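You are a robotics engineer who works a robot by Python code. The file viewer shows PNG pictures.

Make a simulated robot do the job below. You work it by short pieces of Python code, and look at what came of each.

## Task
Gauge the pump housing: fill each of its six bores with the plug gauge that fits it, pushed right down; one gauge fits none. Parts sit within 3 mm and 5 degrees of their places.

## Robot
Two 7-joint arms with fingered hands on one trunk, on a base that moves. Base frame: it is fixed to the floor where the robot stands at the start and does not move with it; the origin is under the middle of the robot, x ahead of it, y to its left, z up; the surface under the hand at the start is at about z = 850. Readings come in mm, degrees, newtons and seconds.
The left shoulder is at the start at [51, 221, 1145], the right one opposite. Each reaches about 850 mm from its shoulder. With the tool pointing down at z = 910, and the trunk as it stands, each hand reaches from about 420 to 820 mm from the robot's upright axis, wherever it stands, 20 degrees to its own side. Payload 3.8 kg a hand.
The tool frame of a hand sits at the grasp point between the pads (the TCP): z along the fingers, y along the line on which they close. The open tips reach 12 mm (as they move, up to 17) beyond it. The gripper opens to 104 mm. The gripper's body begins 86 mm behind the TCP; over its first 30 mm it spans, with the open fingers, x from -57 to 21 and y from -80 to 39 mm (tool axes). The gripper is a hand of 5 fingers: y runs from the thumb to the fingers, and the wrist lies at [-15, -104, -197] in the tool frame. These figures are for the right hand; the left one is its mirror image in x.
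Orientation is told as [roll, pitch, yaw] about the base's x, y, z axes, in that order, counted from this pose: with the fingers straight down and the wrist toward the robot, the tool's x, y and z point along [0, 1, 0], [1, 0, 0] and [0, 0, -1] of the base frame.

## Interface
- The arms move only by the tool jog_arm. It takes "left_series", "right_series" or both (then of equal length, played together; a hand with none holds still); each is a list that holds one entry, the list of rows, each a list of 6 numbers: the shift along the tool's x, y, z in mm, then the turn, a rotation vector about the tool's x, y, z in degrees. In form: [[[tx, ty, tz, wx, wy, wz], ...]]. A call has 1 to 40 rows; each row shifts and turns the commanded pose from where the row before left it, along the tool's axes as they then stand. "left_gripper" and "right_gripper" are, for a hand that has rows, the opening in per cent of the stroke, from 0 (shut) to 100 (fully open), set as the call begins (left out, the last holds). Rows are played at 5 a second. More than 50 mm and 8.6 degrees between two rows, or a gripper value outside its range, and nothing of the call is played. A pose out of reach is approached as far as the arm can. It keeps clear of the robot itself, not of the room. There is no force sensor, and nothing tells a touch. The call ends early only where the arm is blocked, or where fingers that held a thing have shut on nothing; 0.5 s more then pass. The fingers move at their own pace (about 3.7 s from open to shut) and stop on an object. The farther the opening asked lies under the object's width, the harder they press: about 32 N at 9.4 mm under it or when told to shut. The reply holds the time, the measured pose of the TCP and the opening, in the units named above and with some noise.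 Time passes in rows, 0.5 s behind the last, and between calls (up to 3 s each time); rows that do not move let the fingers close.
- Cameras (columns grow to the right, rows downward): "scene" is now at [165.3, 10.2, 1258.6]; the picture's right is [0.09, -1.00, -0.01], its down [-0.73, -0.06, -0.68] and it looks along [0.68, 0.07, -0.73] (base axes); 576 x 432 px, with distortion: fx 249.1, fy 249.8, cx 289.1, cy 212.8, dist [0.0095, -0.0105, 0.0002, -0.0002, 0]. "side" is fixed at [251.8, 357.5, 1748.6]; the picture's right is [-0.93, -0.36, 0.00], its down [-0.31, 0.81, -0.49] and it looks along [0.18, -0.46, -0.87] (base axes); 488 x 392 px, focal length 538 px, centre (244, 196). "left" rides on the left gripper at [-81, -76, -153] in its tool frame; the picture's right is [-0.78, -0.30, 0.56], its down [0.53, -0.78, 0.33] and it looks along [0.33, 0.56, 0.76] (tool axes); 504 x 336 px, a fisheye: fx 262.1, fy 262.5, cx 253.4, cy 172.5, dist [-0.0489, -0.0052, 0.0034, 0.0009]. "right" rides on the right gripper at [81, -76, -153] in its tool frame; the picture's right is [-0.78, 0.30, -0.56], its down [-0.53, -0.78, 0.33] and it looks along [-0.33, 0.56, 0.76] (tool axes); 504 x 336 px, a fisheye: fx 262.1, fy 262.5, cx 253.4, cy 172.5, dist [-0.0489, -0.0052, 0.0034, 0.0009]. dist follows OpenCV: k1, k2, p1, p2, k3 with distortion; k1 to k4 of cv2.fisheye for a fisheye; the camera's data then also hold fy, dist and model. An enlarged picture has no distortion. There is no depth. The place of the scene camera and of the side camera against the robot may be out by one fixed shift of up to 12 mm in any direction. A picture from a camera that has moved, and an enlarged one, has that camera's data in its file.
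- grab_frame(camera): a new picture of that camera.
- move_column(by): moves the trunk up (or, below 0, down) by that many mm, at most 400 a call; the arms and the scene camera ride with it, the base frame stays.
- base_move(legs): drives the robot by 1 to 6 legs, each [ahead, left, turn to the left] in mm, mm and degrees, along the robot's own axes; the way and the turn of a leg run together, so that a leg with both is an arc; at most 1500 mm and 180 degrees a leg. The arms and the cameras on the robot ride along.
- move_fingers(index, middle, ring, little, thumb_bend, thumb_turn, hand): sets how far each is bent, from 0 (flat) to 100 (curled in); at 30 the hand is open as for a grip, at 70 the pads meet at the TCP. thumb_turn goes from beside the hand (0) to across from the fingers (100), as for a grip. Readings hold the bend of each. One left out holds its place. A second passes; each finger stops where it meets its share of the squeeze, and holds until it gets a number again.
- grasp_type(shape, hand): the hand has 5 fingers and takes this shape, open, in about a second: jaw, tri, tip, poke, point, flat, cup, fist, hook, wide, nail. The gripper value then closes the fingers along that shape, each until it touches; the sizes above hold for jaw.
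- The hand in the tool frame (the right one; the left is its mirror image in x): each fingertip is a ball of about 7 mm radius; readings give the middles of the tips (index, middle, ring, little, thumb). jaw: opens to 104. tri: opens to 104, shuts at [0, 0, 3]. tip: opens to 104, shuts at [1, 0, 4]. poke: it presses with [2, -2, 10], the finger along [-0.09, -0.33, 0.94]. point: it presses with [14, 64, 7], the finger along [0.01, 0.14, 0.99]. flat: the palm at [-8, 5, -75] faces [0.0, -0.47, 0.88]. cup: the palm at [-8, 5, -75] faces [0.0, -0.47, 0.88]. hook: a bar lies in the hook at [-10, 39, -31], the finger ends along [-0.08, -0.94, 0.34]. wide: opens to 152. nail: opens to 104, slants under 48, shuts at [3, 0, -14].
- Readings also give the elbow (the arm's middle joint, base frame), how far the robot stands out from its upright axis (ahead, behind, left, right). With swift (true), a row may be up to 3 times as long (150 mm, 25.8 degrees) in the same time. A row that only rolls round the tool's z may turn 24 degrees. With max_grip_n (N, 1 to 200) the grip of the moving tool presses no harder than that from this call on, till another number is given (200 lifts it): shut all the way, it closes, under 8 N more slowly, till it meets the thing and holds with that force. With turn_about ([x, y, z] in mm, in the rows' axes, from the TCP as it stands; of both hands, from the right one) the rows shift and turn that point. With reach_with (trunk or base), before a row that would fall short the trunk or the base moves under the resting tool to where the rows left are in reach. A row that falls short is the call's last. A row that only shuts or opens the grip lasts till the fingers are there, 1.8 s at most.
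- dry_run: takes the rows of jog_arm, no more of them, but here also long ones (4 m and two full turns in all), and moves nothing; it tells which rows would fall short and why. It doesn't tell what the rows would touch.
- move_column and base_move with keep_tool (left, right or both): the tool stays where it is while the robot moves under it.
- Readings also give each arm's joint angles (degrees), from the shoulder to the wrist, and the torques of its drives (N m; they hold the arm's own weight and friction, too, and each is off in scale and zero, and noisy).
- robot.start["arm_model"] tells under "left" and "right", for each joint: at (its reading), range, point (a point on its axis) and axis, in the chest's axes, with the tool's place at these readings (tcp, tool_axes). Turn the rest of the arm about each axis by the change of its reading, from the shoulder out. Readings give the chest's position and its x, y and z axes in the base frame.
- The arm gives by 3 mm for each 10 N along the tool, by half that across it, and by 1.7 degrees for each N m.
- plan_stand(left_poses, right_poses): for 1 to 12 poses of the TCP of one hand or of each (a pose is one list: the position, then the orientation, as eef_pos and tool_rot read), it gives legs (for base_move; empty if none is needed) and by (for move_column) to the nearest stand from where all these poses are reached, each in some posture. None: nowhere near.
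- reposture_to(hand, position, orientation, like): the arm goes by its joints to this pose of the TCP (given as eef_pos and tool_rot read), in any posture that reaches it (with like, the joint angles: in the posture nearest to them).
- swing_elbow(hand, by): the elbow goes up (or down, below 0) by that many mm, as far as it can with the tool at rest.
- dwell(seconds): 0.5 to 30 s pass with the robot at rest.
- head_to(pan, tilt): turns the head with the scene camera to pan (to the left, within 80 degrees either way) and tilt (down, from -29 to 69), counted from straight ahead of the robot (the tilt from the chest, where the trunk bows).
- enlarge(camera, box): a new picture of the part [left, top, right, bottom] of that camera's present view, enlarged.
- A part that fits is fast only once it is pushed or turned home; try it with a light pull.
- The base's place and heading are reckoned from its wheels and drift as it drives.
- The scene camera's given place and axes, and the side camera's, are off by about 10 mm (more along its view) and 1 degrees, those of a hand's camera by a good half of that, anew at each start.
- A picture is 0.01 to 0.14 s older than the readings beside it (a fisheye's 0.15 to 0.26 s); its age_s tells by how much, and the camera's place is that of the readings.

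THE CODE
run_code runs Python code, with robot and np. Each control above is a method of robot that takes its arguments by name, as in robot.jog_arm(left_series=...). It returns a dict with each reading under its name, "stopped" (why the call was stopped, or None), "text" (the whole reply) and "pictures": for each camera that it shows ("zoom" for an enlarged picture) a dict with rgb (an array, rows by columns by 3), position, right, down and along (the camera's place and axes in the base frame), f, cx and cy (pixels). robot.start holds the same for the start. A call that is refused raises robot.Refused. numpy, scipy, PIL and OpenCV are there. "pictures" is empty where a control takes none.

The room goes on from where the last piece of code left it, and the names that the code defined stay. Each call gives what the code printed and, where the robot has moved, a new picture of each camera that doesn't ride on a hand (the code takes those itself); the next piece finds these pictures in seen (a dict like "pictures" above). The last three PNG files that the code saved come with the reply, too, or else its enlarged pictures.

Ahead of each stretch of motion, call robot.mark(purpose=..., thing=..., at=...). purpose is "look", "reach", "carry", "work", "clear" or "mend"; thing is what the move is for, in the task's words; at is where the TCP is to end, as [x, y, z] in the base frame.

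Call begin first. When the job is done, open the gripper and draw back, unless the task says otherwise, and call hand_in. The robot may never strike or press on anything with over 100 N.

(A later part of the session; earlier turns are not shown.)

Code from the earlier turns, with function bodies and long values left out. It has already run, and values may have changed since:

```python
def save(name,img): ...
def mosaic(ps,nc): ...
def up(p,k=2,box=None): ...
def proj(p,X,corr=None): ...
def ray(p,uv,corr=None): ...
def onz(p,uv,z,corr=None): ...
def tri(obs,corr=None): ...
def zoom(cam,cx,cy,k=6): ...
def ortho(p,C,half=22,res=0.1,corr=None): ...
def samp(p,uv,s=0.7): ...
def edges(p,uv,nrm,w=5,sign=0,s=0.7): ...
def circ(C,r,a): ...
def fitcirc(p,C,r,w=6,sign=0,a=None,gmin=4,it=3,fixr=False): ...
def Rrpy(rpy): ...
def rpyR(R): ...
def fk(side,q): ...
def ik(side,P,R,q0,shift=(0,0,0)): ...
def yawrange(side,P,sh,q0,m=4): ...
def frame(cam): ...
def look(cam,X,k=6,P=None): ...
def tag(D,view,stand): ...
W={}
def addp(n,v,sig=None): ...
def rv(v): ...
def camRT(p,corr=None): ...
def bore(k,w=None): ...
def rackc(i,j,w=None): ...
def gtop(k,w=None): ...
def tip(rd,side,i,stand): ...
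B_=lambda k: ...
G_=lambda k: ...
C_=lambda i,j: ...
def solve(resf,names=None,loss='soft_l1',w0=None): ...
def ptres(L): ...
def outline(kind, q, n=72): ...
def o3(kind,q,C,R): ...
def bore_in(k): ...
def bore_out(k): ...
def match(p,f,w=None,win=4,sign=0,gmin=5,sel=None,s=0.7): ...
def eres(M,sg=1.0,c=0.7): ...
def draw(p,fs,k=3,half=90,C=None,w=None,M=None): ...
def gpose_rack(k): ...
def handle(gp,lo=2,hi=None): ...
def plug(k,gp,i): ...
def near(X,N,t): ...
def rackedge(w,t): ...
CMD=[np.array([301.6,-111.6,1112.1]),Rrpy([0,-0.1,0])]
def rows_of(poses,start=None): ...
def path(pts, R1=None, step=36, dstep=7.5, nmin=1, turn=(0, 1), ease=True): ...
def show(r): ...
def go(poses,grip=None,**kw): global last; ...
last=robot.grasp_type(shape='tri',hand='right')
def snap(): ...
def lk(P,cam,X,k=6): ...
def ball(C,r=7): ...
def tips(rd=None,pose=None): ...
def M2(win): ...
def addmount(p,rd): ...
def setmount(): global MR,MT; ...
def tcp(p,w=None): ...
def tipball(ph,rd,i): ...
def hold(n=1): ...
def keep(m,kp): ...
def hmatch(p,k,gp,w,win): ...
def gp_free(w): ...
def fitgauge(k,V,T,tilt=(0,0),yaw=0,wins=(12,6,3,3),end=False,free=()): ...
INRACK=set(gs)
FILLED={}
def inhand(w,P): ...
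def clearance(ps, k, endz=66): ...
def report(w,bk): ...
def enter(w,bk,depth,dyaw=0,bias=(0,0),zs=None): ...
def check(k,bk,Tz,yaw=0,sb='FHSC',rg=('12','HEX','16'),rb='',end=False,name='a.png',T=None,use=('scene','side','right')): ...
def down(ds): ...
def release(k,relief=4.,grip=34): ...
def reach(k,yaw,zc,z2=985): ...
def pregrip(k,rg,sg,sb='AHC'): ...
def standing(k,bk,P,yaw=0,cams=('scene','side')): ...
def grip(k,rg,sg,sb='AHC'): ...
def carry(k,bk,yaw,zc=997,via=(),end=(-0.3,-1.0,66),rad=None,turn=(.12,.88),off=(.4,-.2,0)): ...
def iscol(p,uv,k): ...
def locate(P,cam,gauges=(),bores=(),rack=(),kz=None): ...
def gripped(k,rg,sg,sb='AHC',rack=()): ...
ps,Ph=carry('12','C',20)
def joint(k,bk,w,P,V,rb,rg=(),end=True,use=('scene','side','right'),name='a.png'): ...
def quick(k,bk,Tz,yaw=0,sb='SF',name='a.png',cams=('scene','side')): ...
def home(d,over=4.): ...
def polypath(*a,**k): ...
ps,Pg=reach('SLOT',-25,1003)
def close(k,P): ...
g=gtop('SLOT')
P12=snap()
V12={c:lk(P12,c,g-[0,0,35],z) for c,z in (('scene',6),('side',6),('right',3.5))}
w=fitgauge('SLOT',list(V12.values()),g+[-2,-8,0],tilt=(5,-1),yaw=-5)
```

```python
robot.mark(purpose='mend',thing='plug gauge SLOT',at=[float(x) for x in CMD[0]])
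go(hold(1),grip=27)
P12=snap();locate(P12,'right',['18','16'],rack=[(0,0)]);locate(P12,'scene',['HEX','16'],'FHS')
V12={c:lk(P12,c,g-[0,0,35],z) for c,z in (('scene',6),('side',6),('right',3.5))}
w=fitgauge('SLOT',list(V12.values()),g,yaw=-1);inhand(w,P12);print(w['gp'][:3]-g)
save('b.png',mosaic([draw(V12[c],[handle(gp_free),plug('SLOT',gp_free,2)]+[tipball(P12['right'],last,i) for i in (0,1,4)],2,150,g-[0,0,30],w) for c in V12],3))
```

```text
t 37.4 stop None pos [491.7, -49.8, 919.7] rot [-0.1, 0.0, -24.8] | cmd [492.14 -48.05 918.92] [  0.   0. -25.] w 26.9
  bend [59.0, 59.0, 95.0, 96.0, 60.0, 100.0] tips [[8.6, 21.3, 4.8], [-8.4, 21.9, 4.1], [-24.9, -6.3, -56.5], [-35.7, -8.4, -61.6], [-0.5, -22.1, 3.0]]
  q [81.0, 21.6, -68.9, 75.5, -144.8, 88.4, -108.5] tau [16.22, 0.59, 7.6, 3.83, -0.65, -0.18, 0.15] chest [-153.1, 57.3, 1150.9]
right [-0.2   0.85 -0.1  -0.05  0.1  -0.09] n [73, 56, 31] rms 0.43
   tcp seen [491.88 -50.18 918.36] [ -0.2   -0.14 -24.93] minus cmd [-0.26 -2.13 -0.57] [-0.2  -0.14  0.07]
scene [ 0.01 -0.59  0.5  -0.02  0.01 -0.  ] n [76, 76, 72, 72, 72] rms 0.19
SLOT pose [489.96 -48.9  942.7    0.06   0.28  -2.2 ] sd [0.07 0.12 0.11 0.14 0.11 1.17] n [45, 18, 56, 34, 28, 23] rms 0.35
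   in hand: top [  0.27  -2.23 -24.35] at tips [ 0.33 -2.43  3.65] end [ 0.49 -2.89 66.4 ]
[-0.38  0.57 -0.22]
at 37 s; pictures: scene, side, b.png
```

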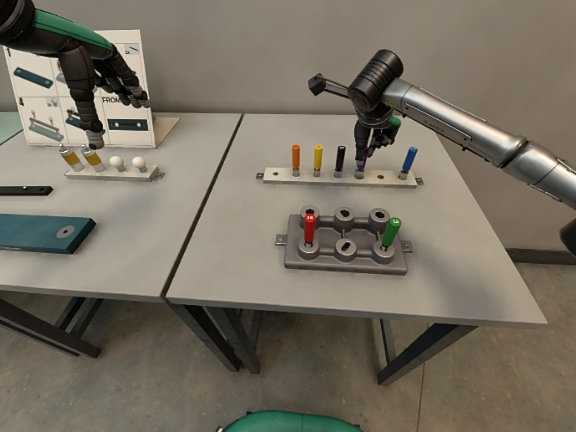

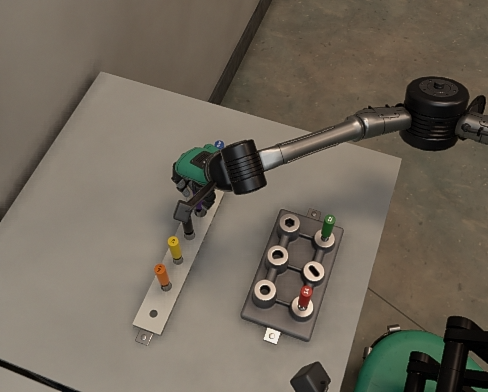

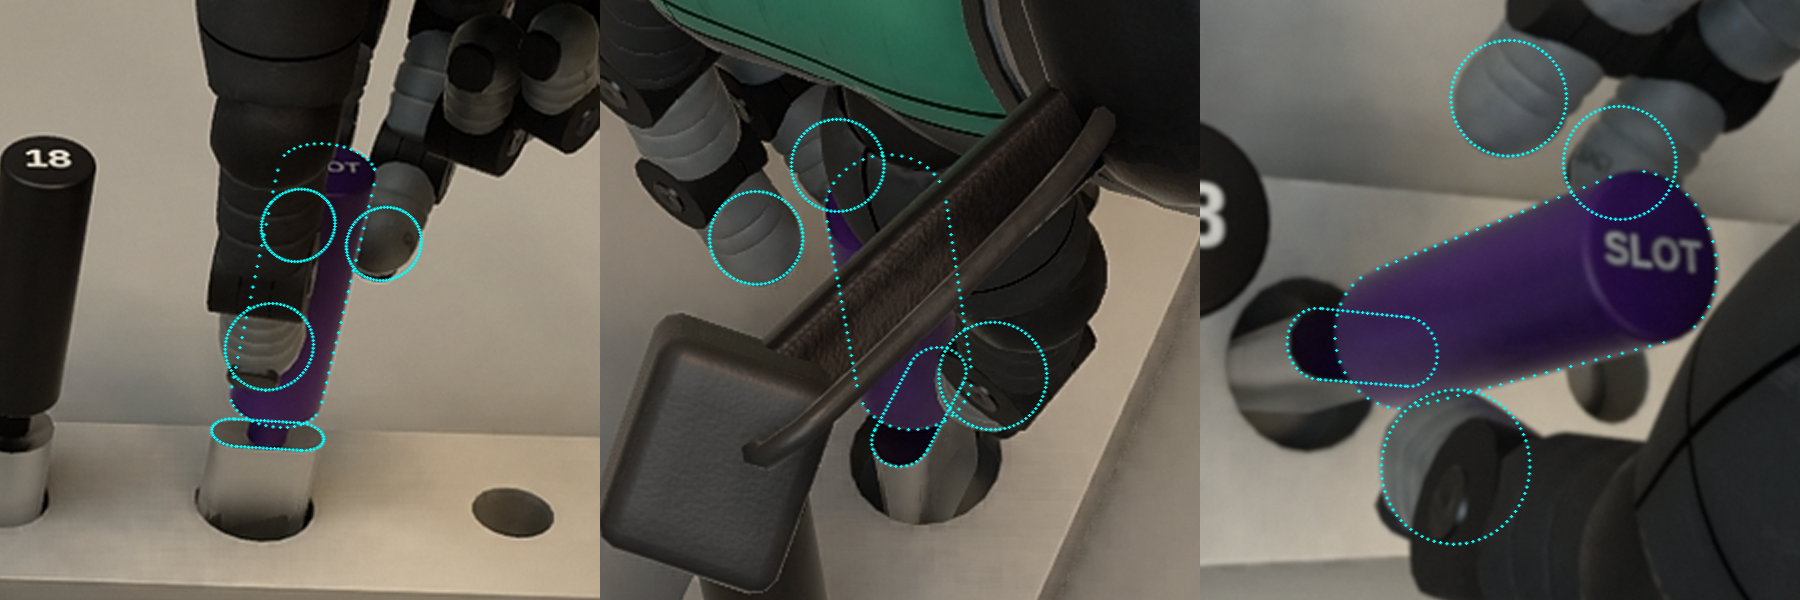

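```python
GOFF=np.array([0.3,0.6,-24.]);W['gSLOT']=w['gp'][:2]-[0.15,0]
go([(CMD[0]+CMD[1]@[0,-3,0],CMD[1].copy())])
go(hold(1),grip=7,max_grip_n=20)
def gripped(k,rg,sg,sb='AHC',rack=(),yaw=.7):
    P=snap();g=gtop(k);locate(P,'right',rg,rack=rack);locate(P,'scene',sg,sb)
    V={c:lk(P,c,g-[0,0,35],z) for c,z in (('scene',6),('side',6),('right',3.5))}
    w=fitgauge(k,list(V.values()),g,yaw=yaw);ih=inhand(w,P);print('   moved',w['gp'][:3]-g)
    save('b.png',mosaic([draw(V[c],[handle(gp_free),plug(k,gp_free,2)],2,150,g-[0,0,35],w) for c in V],3))
    return w,P,V,ih
w,P12,V12,IH=gripped('SLOT',['18','16'],['HEX','16'],'FHS',rack=[(0,0)],yaw=-2)
```

```text
t 37.9 stop None pos [487.8, -47.2, 920.5] rot [-0.1, 0.0, -24.9] | cmd [489.42 -46.78 918.92] [  0.   0. -25.] w 27.7
  bend [59.0, 59.0, 95.0, 96.0, 60.0, 100.0] tips [[8.6, 21.3, 4.8], [-8.4, 21.9, 4.1], [-24.9, -7.4, -56.0], [-35.7, -8.4, -61.6], [-0.5, -22.1, 3.0]]
  q [80.9, 21.8, -69.0, 76.4, -144.8, 88.9, -108.0] tau [16.08, 0.48, 7.27, 3.6, -0.65, -0.17, 0.16] chest [-153.2, 57.3, 1150.9]
t 39.2 stop None pos [487.9, -47.4, 920.1] rot [-0.2, 0.0, -24.9] | cmd [489.42 -46.78 918.92] [  0.   0. -25.] w 9.0
  bend [67.0, 66.0, 98.0, 100.0, 66.0, 100.0] tips [[9.0, 9.4, 3.1], [-9.5, 11.7, 3.8], [-24.0, -6.8, -59.6], [-34.7, -7.8, -66.7], [0.9, -13.0, 3.0]]
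  q [80.9, 21.8, -69.0, 76.3, -144.8, 88.9, -108.0] tau [16.71, 0.27, 7.78, 3.97, -0.62, -0.2, 0.14] chest [-153.0, 57.2, 1150.9]
right [-0.76 -0.15  0.7  -0.01  0.08 -0.03] n [74, 60, 32] rms 0.43
   tcp seen [489.04 -48.49 918.77] [ -0.21  -0.13 -24.91] minus cmd [-0.38 -1.71 -0.16] [-0.21 -0.13  0.09]
scene [ 0.05 -0.61  0.51 -0.02  0.02 -0.01] n [76, 76, 72, 72, 72] rms 0.20
SLOT pose [488.88 -49.01 942.87   0.49   1.12  -1.17] sd [0.09 0.14 0.13 0.17 0.14 1.56] n [45, 18, 49, 33, 26, 18] rms 0.50
   in hand: top [ -0.63   0.13 -24.1 ] at tips [-0.54 -0.53  3.89] end [-0.34 -2.02 66.63]
   moved [-0.93 -0.11 -0.06]
at 39 s; pictures: scene, side, b.png
```

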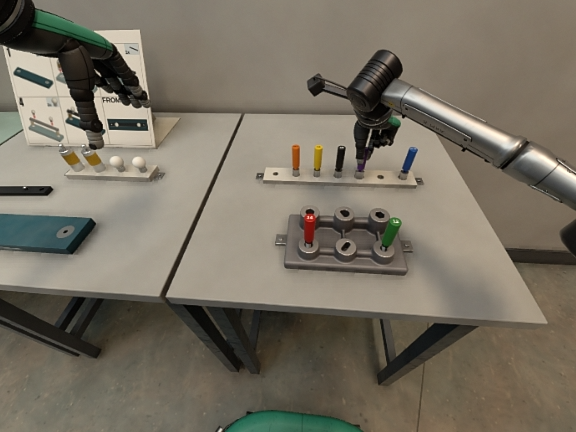

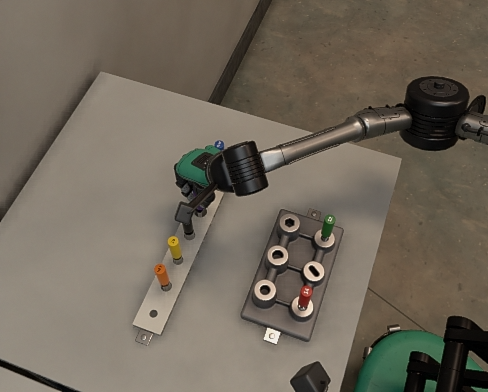

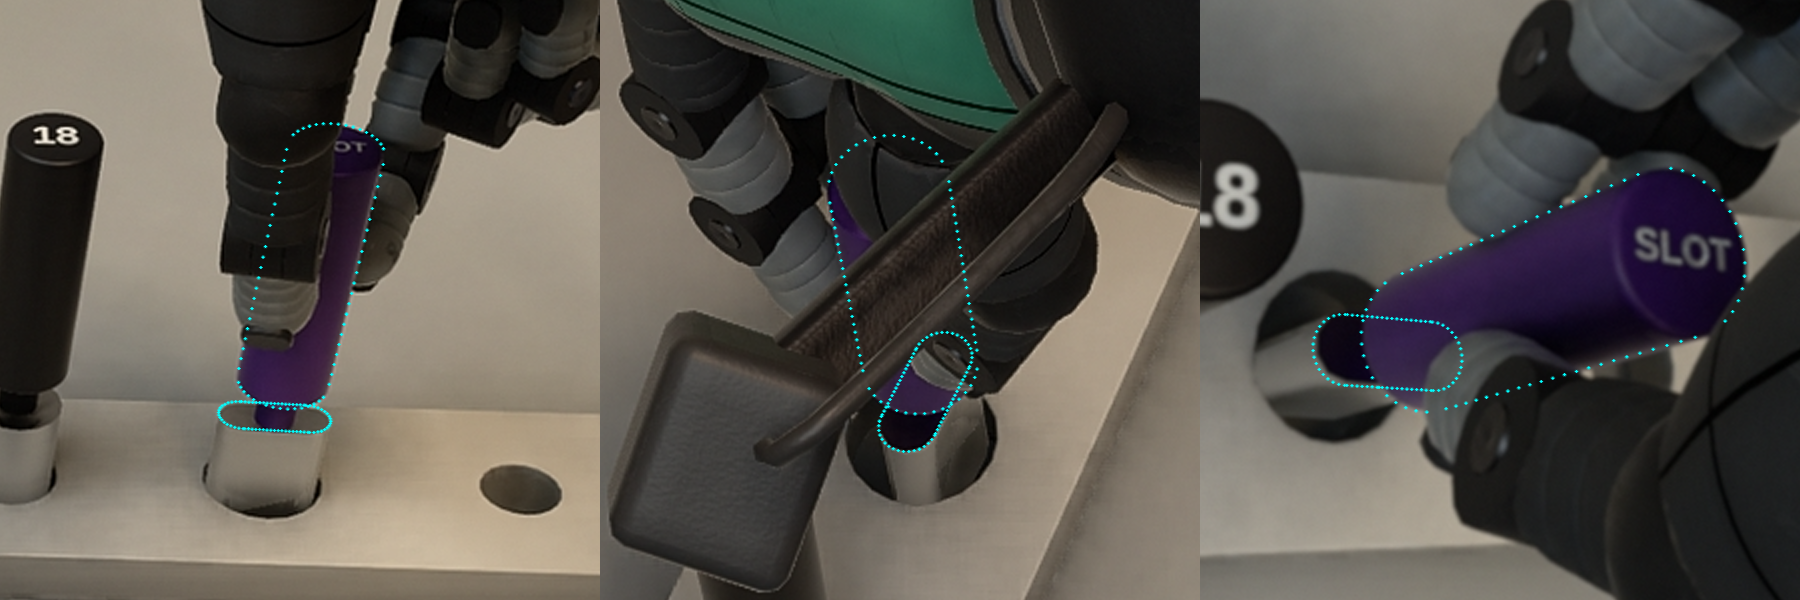

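```python
ps,Ph=carry('SLOT','S',-25+55.7+1.5,end=(-.4,-2.2,66.6),turn=(.15,.85),off=(.4,0,0))
robot.mark(purpose='carry',thing='plug gauge SLOT',at=[float(x) for x in Ph-[0,0,27]])
go(ps);INRACK.discard('SLOT')
w,P13,V13=check('SLOT','S',98.8,yaw=55.7,sb='FS',rg=('HEX','16'),rb='A',end=True)
w2=fitgauge('SLOT',[V13['scene'],V13['side']],w['gp'][:3],yaw=55.7,end=True);report(w2,'S')
w=joint('SLOT','S',w,P13,V13,'A',('HEX',))
```

```text
15 {'18': 28.2, 'F': 23.7, 'H': 34.1, 'B': 36.3, 'S': 8.6, 'C': 39.3}
t 42.4 stop None pos [258.0, 0.7, 966.0] rot [-0.2, 0.0, 32.1] | cmd [258.83   1.07 965.45] [ 0.   0.  32.2] w 10.4
  bend [69.0, 67.0, 100.0, 100.0, 65.0, 100.0] tips [[8.8, 9.2, 2.5], [-9.5, 11.7, 3.8], [-24.6, -4.1, -65.3], [-37.1, -4.8, -69.6], [-0.4, -13.4, 2.6]]
  q [72.9, 49.0, -61.1, 131.9, -122.3, 81.0, -136.4] tau [10.67, 0.89, 7.98, 2.34, -0.43, -0.46, 0.16] chest [-152.9, 57.2, 1150.4]
right [ 1.73 -0.47  0.2   0.    0.13 -0.06] n [76, 76, 72] rms 0.39
   tcp seen [259.28   0.73 967.26] [-0.21 -0.15 32.02] minus cmd [ 0.45 -0.34  1.81] [-0.21 -0.15 -0.18]
scene [ 0.05 -0.21  0.04  0.05  0.01 -0.01] n [8, 49] rms 0.29
SLOT pose [260.3   -0.01 990.4   -0.67   0.78  54.57] sd [0.08 0.07 0.09 0.08 0.09 0.66] n [52, 33, 46, 28, 20, 21, 33, 33, 32] rms 0.49
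   end minus bore [ 1.48 -0.63  8.81] tilt [-0.67  0.78] yaw 54.6
   in hand: top [ -1.25   0.53 -23.14] at tips [-1.22 -0.04  4.86] end [-1.16 -1.31 67.6 ]
SLOT pose [260.23   0.16 990.45  -0.75   0.68  54.48] sd [0.08 0.09 0.09 0.09 0.1  0.7 ] n [52, 34, 27, 20, 33, 33] rms 0.35
   end minus bore [ 1.56 -0.59  8.86] tilt [-0.75  0.68] yaw 54.5
joint [260.27   0.14 990.46  -0.74   0.75  54.24] [0.08 0.08 0.09 0.08 0.09 0.56] [ 1.1  -0.49  1.06  0.04  0.25 -0.01] rms 0.36 [72, 76, 33, 52, 28, 33, 33, 20, 33, 46, 21, 32]
   end minus bore [ 1.5  -0.59  8.87] tilt [-0.74  0.75] yaw 54.2
   in hand: top [ -1.14   0.12 -23.97] at tips [-1.12 -0.5   4.02] end [-1.08 -1.91 66.76]
   tcp minus cmd [ 0.89 -0.07  1.04]
at 42 s; pictures: scene, side, a.png
```

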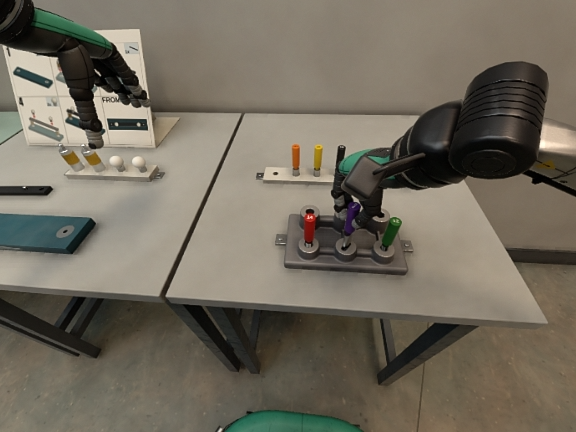

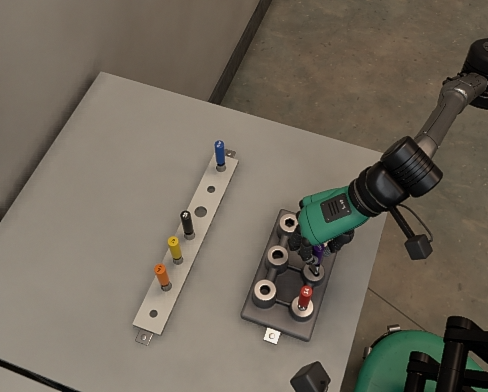

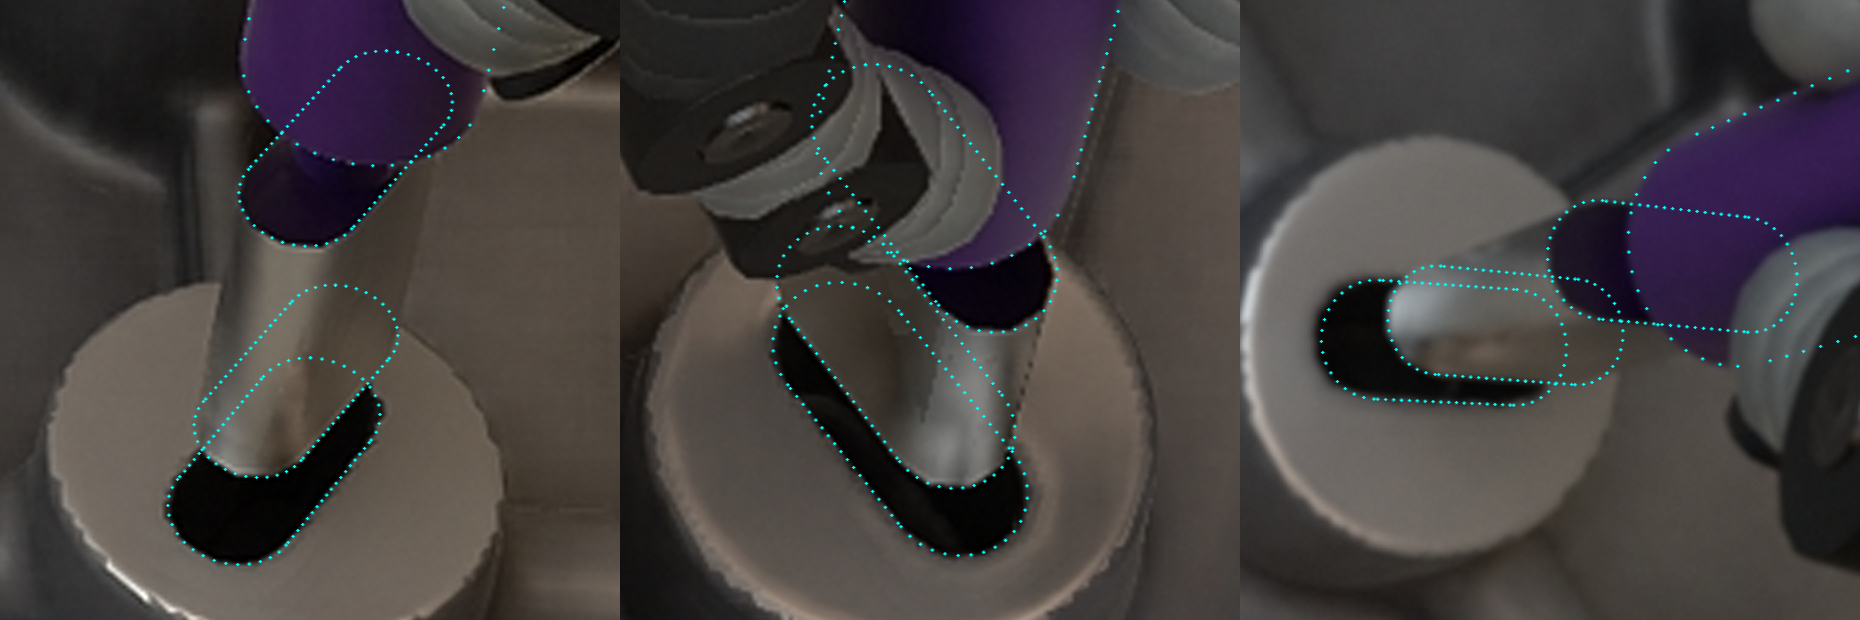

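```python
robot.mark(purpose='work',thing='plug gauge SLOT into its bore',at=[float(x) for x in CMD[0]-[2,-.5,28]])
go(enter(w,'S',0,dyaw=1.3)[:3])
w,P14,V14=check('SLOT','S',93.5,yaw=55.7,sb='FS',rg=('HEX','16'),rb='A',end=True)
w=joint('SLOT','S',w,P14,V14,'A',('HEX',))
```

```text
t 43.3 stop None pos [256.6, 0.1, 960.1] rot [0.3, -0.8, 33.3] | cmd [256.44   0.79 959.09] [ 0.22 -1.03 33.5 ] w 10.3
  bend [69.0, 67.0, 100.0, 100.0, 65.0, 100.0] tips [[8.8, 9.2, 2.5], [-9.5, 11.7, 3.8], [-24.6, -4.1, -65.3], [-37.1, -4.8, -69.6], [-0.4, -13.4, 2.6]]
  q [71.5, 50.5, -61.1, 132.8, -122.7, 78.5, -137.5] tau [10.07, 1.32, 7.73, 2.76, -0.55, -0.54, 0.17] chest [-152.8, 57.3, 1150.4]
right [ 1.58 -0.46  0.07  0.05  0.07 -0.05] n [76, 68, 72] rms 0.39
   tcp seen [256.68   0.64 960.52] [ 0.26 -0.93 33.39] minus cmd [ 0.24 -0.15  1.43] [ 0.03  0.1  -0.11]
scene [ 0.   -0.22  0.08  0.05 -0.01 -0.02] n [17, 44] rms 0.38
SLOT pose [257.32  -0.51 984.3    0.1    0.39  56.03] sd [0.08 0.06 0.09 0.07 0.09 0.63] n [52, 42, 46, 26, 20, 22, 26, 33, 23] rms 0.48
   end minus bore [-0.88  0.09  2.7 ] tilt [0.1  0.39] yaw 56.0
   in hand: top [ -1.2    0.29 -23.78] at tips [-1.19 -0.3   4.21] end [-1.14 -1.61 66.95]
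joint [257.26  -0.32 984.44  -0.01   0.27  55.56] [0.08 0.08 0.09 0.08 0.09 0.67] [ 1.26 -0.41  0.98  0.12  0.17 -0.06] rms 0.40 [72, 76, 33, 54, 26, 25, 43, 20, 33, 48, 22, 23]
   end minus bore [-0.74  0.1   2.83] tilt [-0.01  0.27] yaw 55.6
   in hand: top [ -0.79  -0.24 -24.58] at tips [-0.82 -0.86  3.42] end [-0.88 -2.25 66.16]
   tcp minus cmd [0.92 0.   0.79]
at 43 s; pictures: scene, side, a.png
```

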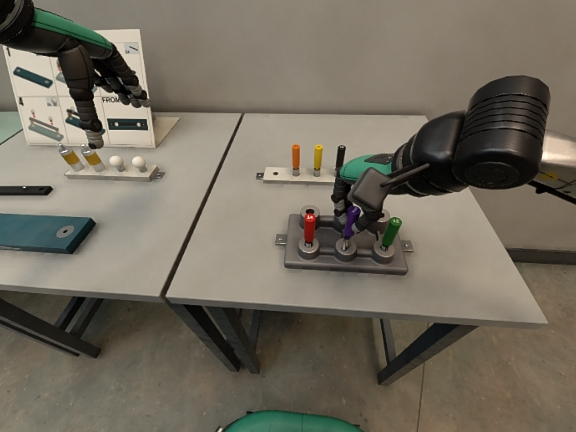

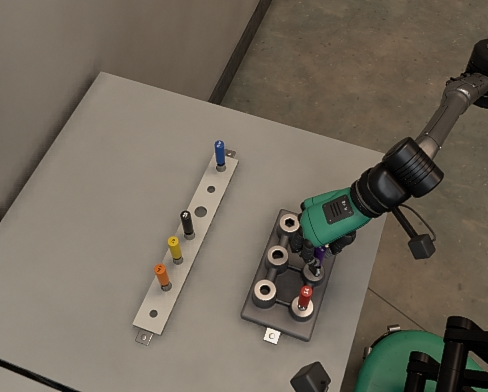

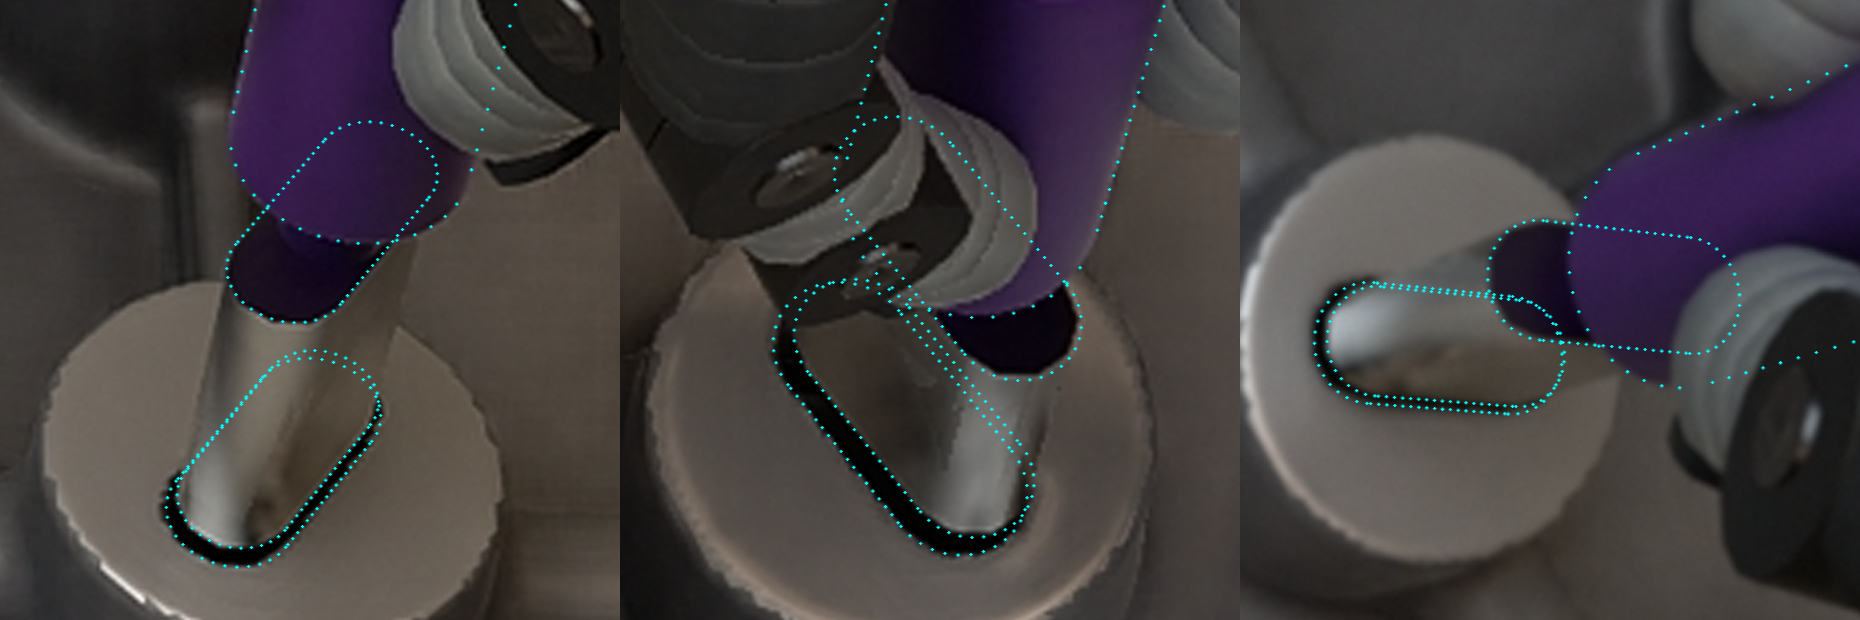

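```python
def enter2(dxy,h,depth=6):
    d=np.r_[dxy,0];zs=[.4,1.4,h+.3,h+2.5,h+depth]
    return [(CMD[0]+d-[0,0,z],CMD[1].copy()) for z in zs]
go(enter2([.6,0],2.7))
w,d=quick('SLOT','S',85,yaw=55.7,sb='FS',name='b.png')
assert d>4.5
home(d)
w,d=quick('SLOT','S',72,yaw=55.7,sb='FS')
```

```text
t 44.9 stop None pos [255.0, 0.7, 952.4] rot [0.3, -0.8, 33.3] | cmd [257.04   0.79 950.39] [ 0.22 -1.03 33.5 ] w 10.6
  bend [68.0, 67.0, 100.0, 100.0, 65.0, 100.0] tips [[8.5, 10.1, 3.9], [-9.5, 11.7, 3.8], [-24.6, -4.1, -65.3], [-37.1, -4.8, -69.6], [0.7, -14.1, 3.2]]
  q [70.6, 50.7, -61.9, 132.8, -124.1, 77.5, -137.5] tau [9.96, 0.82, 8.24, 2.23, -0.48, -0.57, 0.14] chest [-152.9, 57.3, 1150.4]
scene [ 0.01 -0.28  0.15  0.06 -0.   -0.01] n [9, 44] rms 0.37
   end minus bore [-0.39  0.08 -5.66] tilt [0.12 0.07] yaw 56.1
   inliers 110 top over boss 85.10
t 46.4 stop None pos [256.9, 0.7, 937.1] rot [0.3, -1.1, 33.4] | cmd [257.04   0.79 933.34] [ 0.22 -1.03 33.5 ] w 10.0
  bend [68.0, 67.0, 100.0, 100.0, 65.0, 100.0] tips [[8.8, 9.5, 3.9], [-7.6, 10.9, 4.0], [-24.6, -4.1, -65.3], [-37.1, -4.8, -69.6], [0.7, -14.1, 3.2]]
  q [69.0, 50.9, -63.1, 132.6, -126.4, 75.8, -137.4] tau [8.04, 1.68, 4.64, 2.37, -0.02, -0.11, 0.05] chest [-156.2, 56.5, 1150.9]
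scene [ 0.01 -0.23  0.08  0.06 -0.01 -0.02] n [8, 44] rms 0.35
   end minus bore [ -0.06  -0.16 -18.09] tilt [-0.78  0.45] yaw 55.5
   inliers 89 top over boss 72.66
at 46 s; pictures: scene, side, b.png, a.png
```

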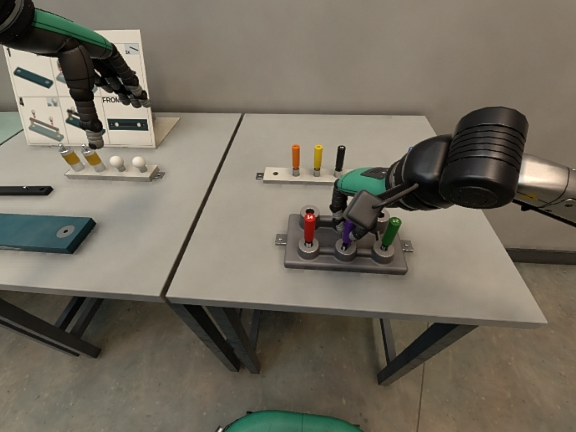

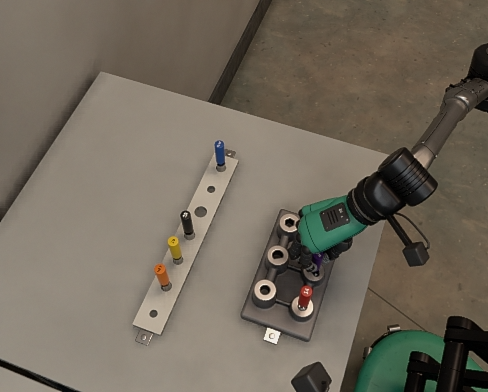

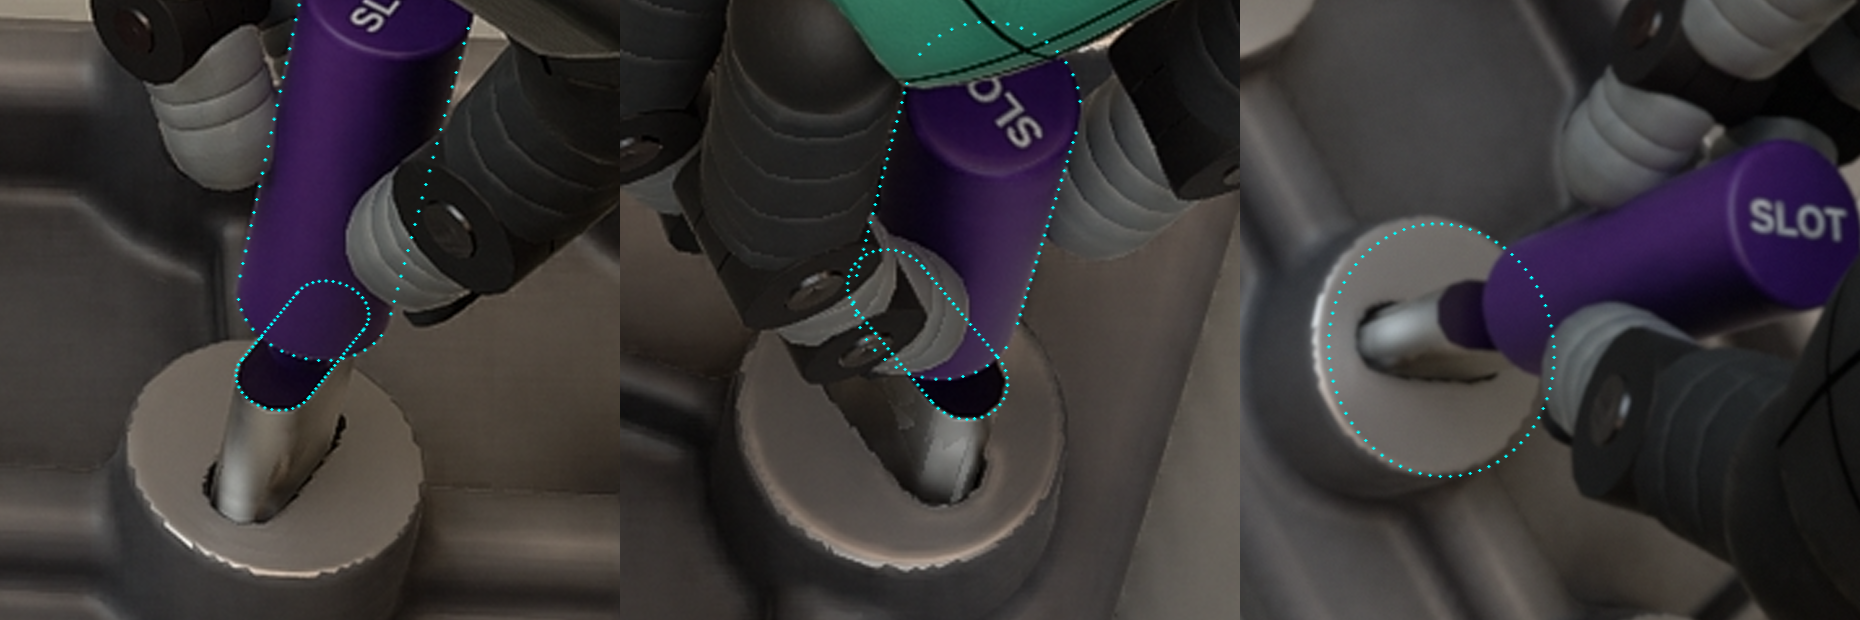

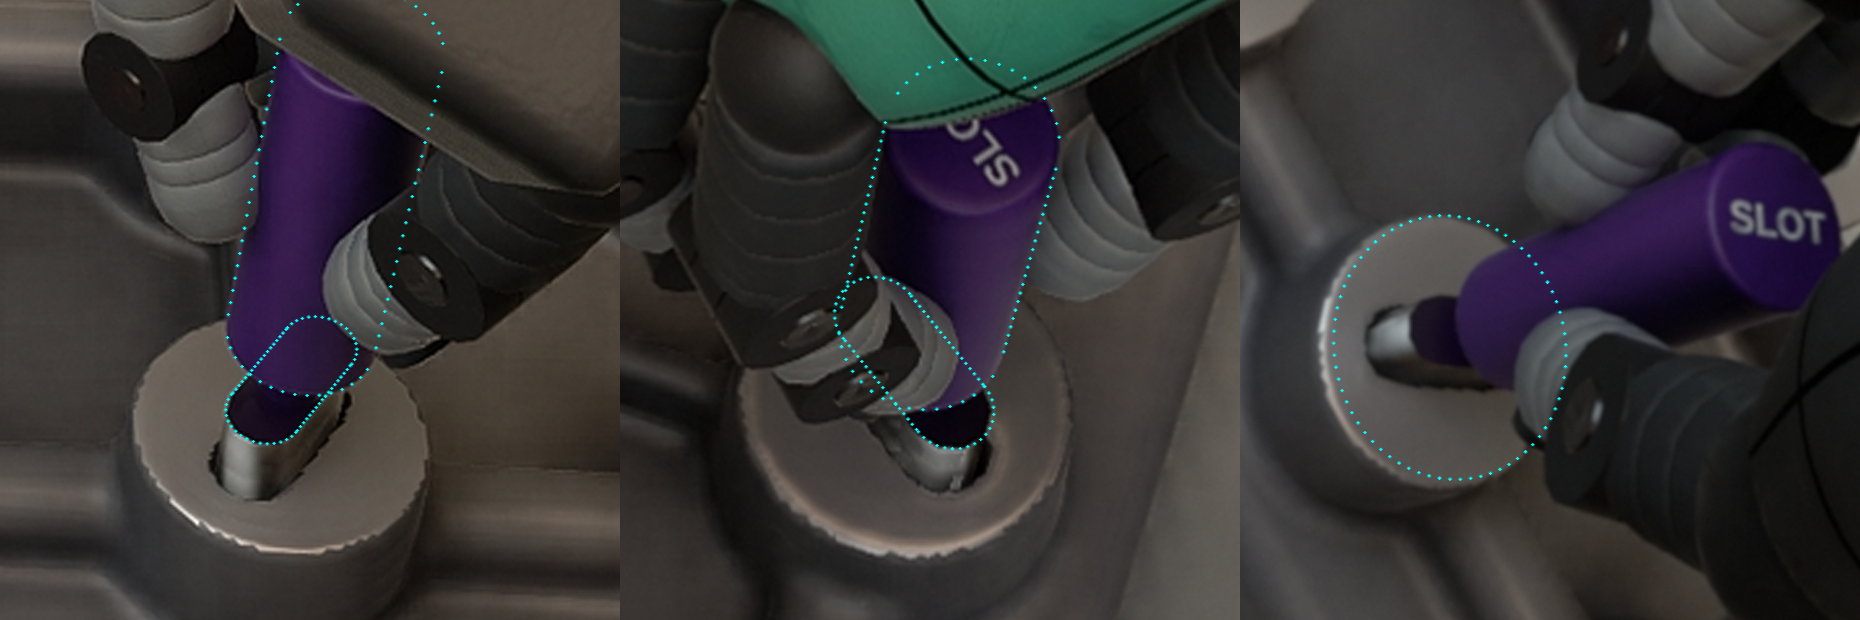

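```python
FILLED['S']='SLOT';BOFF=np.array([-1.3,-1.5,0])
def reach(k,yaw,zc,z2=985,short=10,turn=(.12,.9)):
    R=Rrpy([0,0,yaw]);Pg=gtop(k)-R@GOFF-BOFF
    ps=polypath([np.r_[CMD[0][:2],zc],np.r_[Pg[:2],z2],Pg+[0,0,short]],R,rad=[22,24],turn=turn,dstep=8.3)
    print(len(ps),np.array([np.r_[p,rpyR(r)[2]] for p,r in ps]).round(0).tolist())
    d=robot.dry_run(right_series=[rows_of(ps+[(Pg,R)])])['text'];assert d.startswith('every row'),d
    return ps,Pg
ps,Pg=reach('FLAT',-82,1003)
# the way back, too, before anything moves
test=[ps[i] for i in range(2,len(ps),3)]+[(Pg,ps[-1][1]),(Pg+[0,0,70],ps[-1][1])]+[(Pg+(bore('F')-Pg)*[f,f,0]+[0,0,85],Rrpy([0,0,-82+123*f])) for f in (.25,.5,.75,1)]+[(bore('F')+[0,0,42],Rrpy([0,0,41]))]
d=robot.dry_run(right_series=[rows_of(test)])['text'];print(d);assert d.startswith('every row')
release('SLOT',4)
ps,Pg=reach('FLAT',-82,1003)
robot.mark(purpose='reach',thing='plug gauge FLAT',at=[float(x) for x in Pg])
go(ps)
P15,V15=pregrip('FLAT',['FLAT'],['HEX','16'],'FH')
standing('SLOT','S',P15,55.7);
```

```text
23 [[257.0, 1.0, 937.0, 33.0], [257.0, 1.0, 946.0, 33.0], [257.0, 1.0, 961.0, 33.0], [257.0, 1.0, 982.0, 32.0], [268.0, -6.0, 996.0, 25.0], [284.0, -17.0, 1000.0, 17.0], [302.0, -28.0, 1000.0, 9.0], [319.0, -39.0, 998.0, 1.0], [336.0, -50.0, 997.0, -7.0], [353.0, -61.0, 996.0, -15.0], [370.0, -72.0, 994.0, -23.0], [387.0, -83.0, 993.0, -31.0], [404.0, -94.0, 992.0, -39.0], [422.0, -105.0, 990.0, -47.0], [439.0, -116.0, 989.0, -55.0], [456.0, -127.0, 987.0, -63.0], [473.0, -138.0, 983.0, -71.0], [488.0, -148.0, 974.0, -79.0], [493.0, -151.0, 955.0, -82.0], [493.0, -151.0, 941.0, -82.0], [493.0, -151.0, 932.0, -82.0], [493.0, -151.0, 929.0, -82.0], [493.0, -151.0, 929.0, -82.0]]
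every row is in reach
right fingertips at the last pose, as now bent (base frame): [[323.0, 13.0, 945.0], [336.0, 1.0, 945.0], [336.0, -21.0, 1014.0], [343.0, -31.0, 1019.0], [312.0, -9.0, 946.0]]
t 47.5 stop None pos [256.6, 0.7, 937.2] rot [0.3, -0.7, 33.4] | cmd [257.04   0.79 937.34] [ 0.22 -1.03 33.5 ] w 32.1
  bend [57.0, 58.0, 98.0, 100.0, 56.0, 100.0] tips [[8.6, 23.4, 3.7], [-8.0, 23.2, 3.9], [-25.2, -6.0, -60.1], [-35.7, -8.4, -66.7], [-0.1, -25.0, 2.9]]
  q [69.2, 50.9, -63.1, 132.6, -126.1, 76.1, -137.5] tau [10.17, 1.7, 7.94, 2.74, -0.52, -0.48, 0.11] chest [-154.3, 57.8, 1150.2]
23 [[257.0, 1.0, 941.0, 33.0], [257.0, 1.0, 950.0, 33.0], [257.0, 1.0, 965.0, 33.0], [258.0, 0.0, 985.0, 32.0], [270.0, -8.0, 997.0, 25.0], [287.0, -19.0, 1000.0, 17.0], [304.0, -30.0, 999.0, 9.0], [321.0, -40.0, 998.0, 1.0], [338.0, -51.0, 997.0, -7.0], [355.0, -62.0, 996.0, -15.0], [372.0, -73.0, 994.0, -23.0], [389.0, -84.0, 993.0, -31.0], [406.0, -95.0, 992.0, -39.0], [423.0, -106.0, 990.0, -47.0], [440.0, -117.0, 989.0, -55.0], [457.0, -128.0, 987.0, -63.0], [473.0, -139.0, 983.0, -71.0], [488.0, -148.0, 974.0, -79.0], [493.0, -151.0, 955.0, -82.0], [493.0, -151.0, 940.0, -82.0], [493.0, -151.0, 932.0, -82.0], [493.0, -151.0, 929.0, -82.0], [493.0, -151.0, 929.0, -82.0]]
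t 52.6 stop None pos [492.3, -151.2, 930.7] rot [-0.2, -0.3, -82.1] | cmd [ 492.54 -151.07  928.92] [  0.   0. -82.] w 36.5
  bend [56.0, 57.0, 95.0, 96.0, 56.0, 100.0] tips [[8.2, 25.5, 4.2], [-8.0, 25.4, 3.6], [-23.5, -7.3, -55.2], [-36.8, -8.3, -62.2], [0.1, -25.7, 2.9]]
  q [95.6, 14.6, -87.9, 48.8, -126.9, 105.1, -68.1] tau [17.31, -0.14, 5.3, 1.2, -0.66, 0.28, 0.13] chest [-155.1, 57.1, 1149.6]
right [-0.06  0.74 -0.16 -0.07 -0.02  0.02] n [32] rms 0.25
   tcp seen [ 490.31 -152.17  928.76] [ -0.03  -0.28 -82.31] minus cmd [-2.23 -1.1  -0.17] [-0.03 -0.28 -0.31]
scene [-0.05 -0.51  0.41 -0.01  0.02 -0.01] n [76, 76, 72, 72] rms 0.19
   handle top in tool frame [  1.16   1.19 -14.16]
SLOT pose [257.65  -0.36 962.79  -0.15   0.23  56.66] sd [0.08 0.08 0.1  0.12 0.13 1.26] n [73, 73, 25, 18] rms 0.43
   top over the boss 71.94
at 53 s; pictures: scene, side, a.png
```

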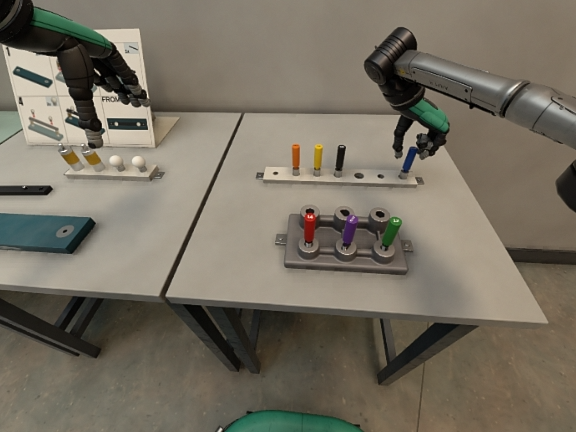

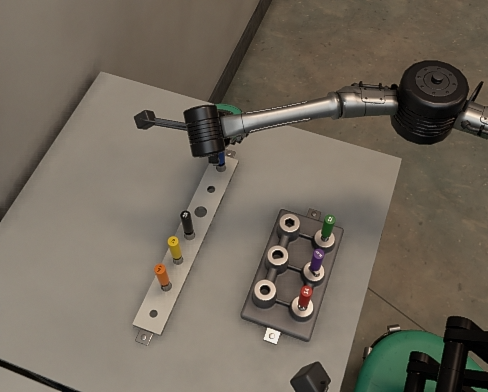

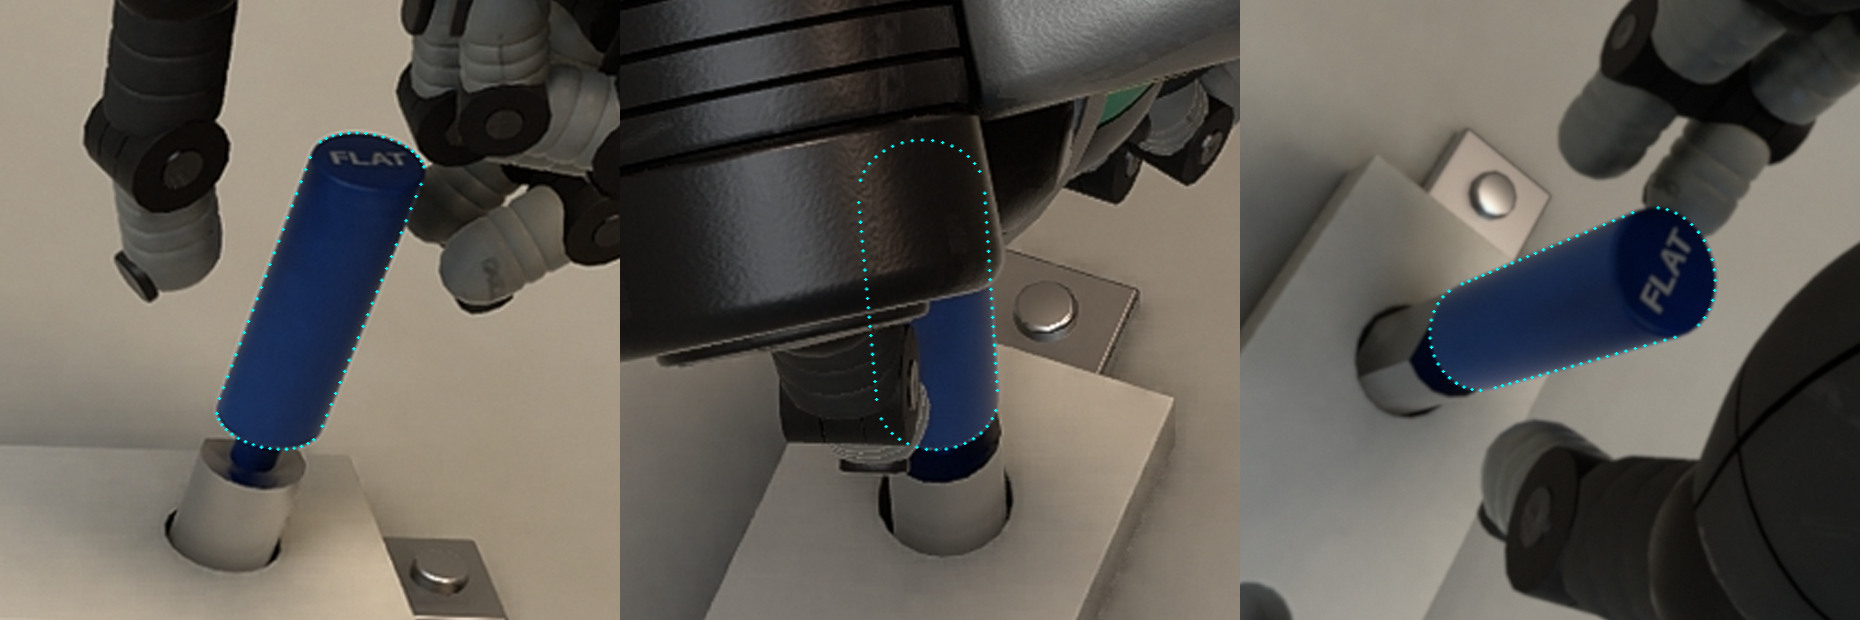

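```python
def settle_close(k,P):
    p,R=tcp(P['right']);d=gtop(k)-R@GOFF-p;print('last step',d);assert np.linalg.norm(d[:2])<4 and 6<-d[2]<14
    go([(CMD[0]+d*f,CMD[1].copy()) for f in (.65,1)],grip=28)
    go(hold(1),grip=7,max_grip_n=20)
settle_close('FLAT',P15)
w,P16,V16,IH=gripped('FLAT',[],['HEX','16'],'FH',rack=[(1,-1),(1,-.7)])
```

```text
last step [ 0.93 -0.51 -9.83]
t 53.5 stop None pos [492.9, -151.4, 921.3] rot [-0.2, -0.3, -82.1] | cmd [ 493.47 -151.59  919.09] [  0.   0. -82.] w 27.7
  bend [61.0, 61.0, 96.0, 97.0, 61.0, 100.0] tips [[8.1, 20.3, 2.9], [-8.8, 18.9, 3.0], [-25.2, -6.7, -55.3], [-36.1, -7.9, -63.1], [0.9, -15.8, 1.9]]
  q [94.8, 14.4, -88.2, 48.3, -127.1, 104.1, -67.9] tau [17.33, -0.08, 5.71, 1.27, -0.51, 0.39, 0.16] chest [-155.1, 57.1, 1149.6]
t 54.9 stop None pos [492.9, -151.6, 921.1] rot [-0.2, -0.3, -82.1] | cmd [ 493.47 -151.59  919.09] [  0.   0. -82.] w 11.7
  bend [68.0, 67.0, 97.0, 99.0, 65.0, 100.0] tips [[9.1, 10.7, 3.8], [-9.4, 11.9, 3.9], [-24.8, -7.1, -59.2], [-36.4, -7.9, -65.3], [1.0, -13.5, 1.9]]
  q [94.8, 14.4, -88.3, 48.3, -127.1, 104.1, -67.9] tau [17.44, 0.32, 5.91, 1.55, -0.64, 0.42, 0.14] chest [-155.0, 57.0, 1149.6]
right [ 0.15  1.97 -0.33 -0.24 -0.04 -0.14] n [18, 36] rms 0.27
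   tcp seen [ 491.76 -153.12  918.7 ] [ -0.21  -0.1  -82.13] minus cmd [-1.71 -1.53 -0.39] [-0.21 -0.1  -0.13]
scene [-0.04 -0.51  0.4  -0.02  0.02 -0.01] n [76, 76, 72, 72] rms 0.18
FLAT pose [ 491.8  -152.25  942.92   -0.44    0.1     1.11] sd [0.1  0.1  0.08 0.13 0.13 1.52] n [47, 12, 39, 29, 26, 37] rms 0.41
   in hand: top [  0.07  -0.81 -24.22] at tips [ 0.09 -0.65  3.78] end [ 0.14 -0.3  66.54]
   moved [ 0.18  0.87 -0.  ]
at 55 s; pictures: scene, side, b.png
```

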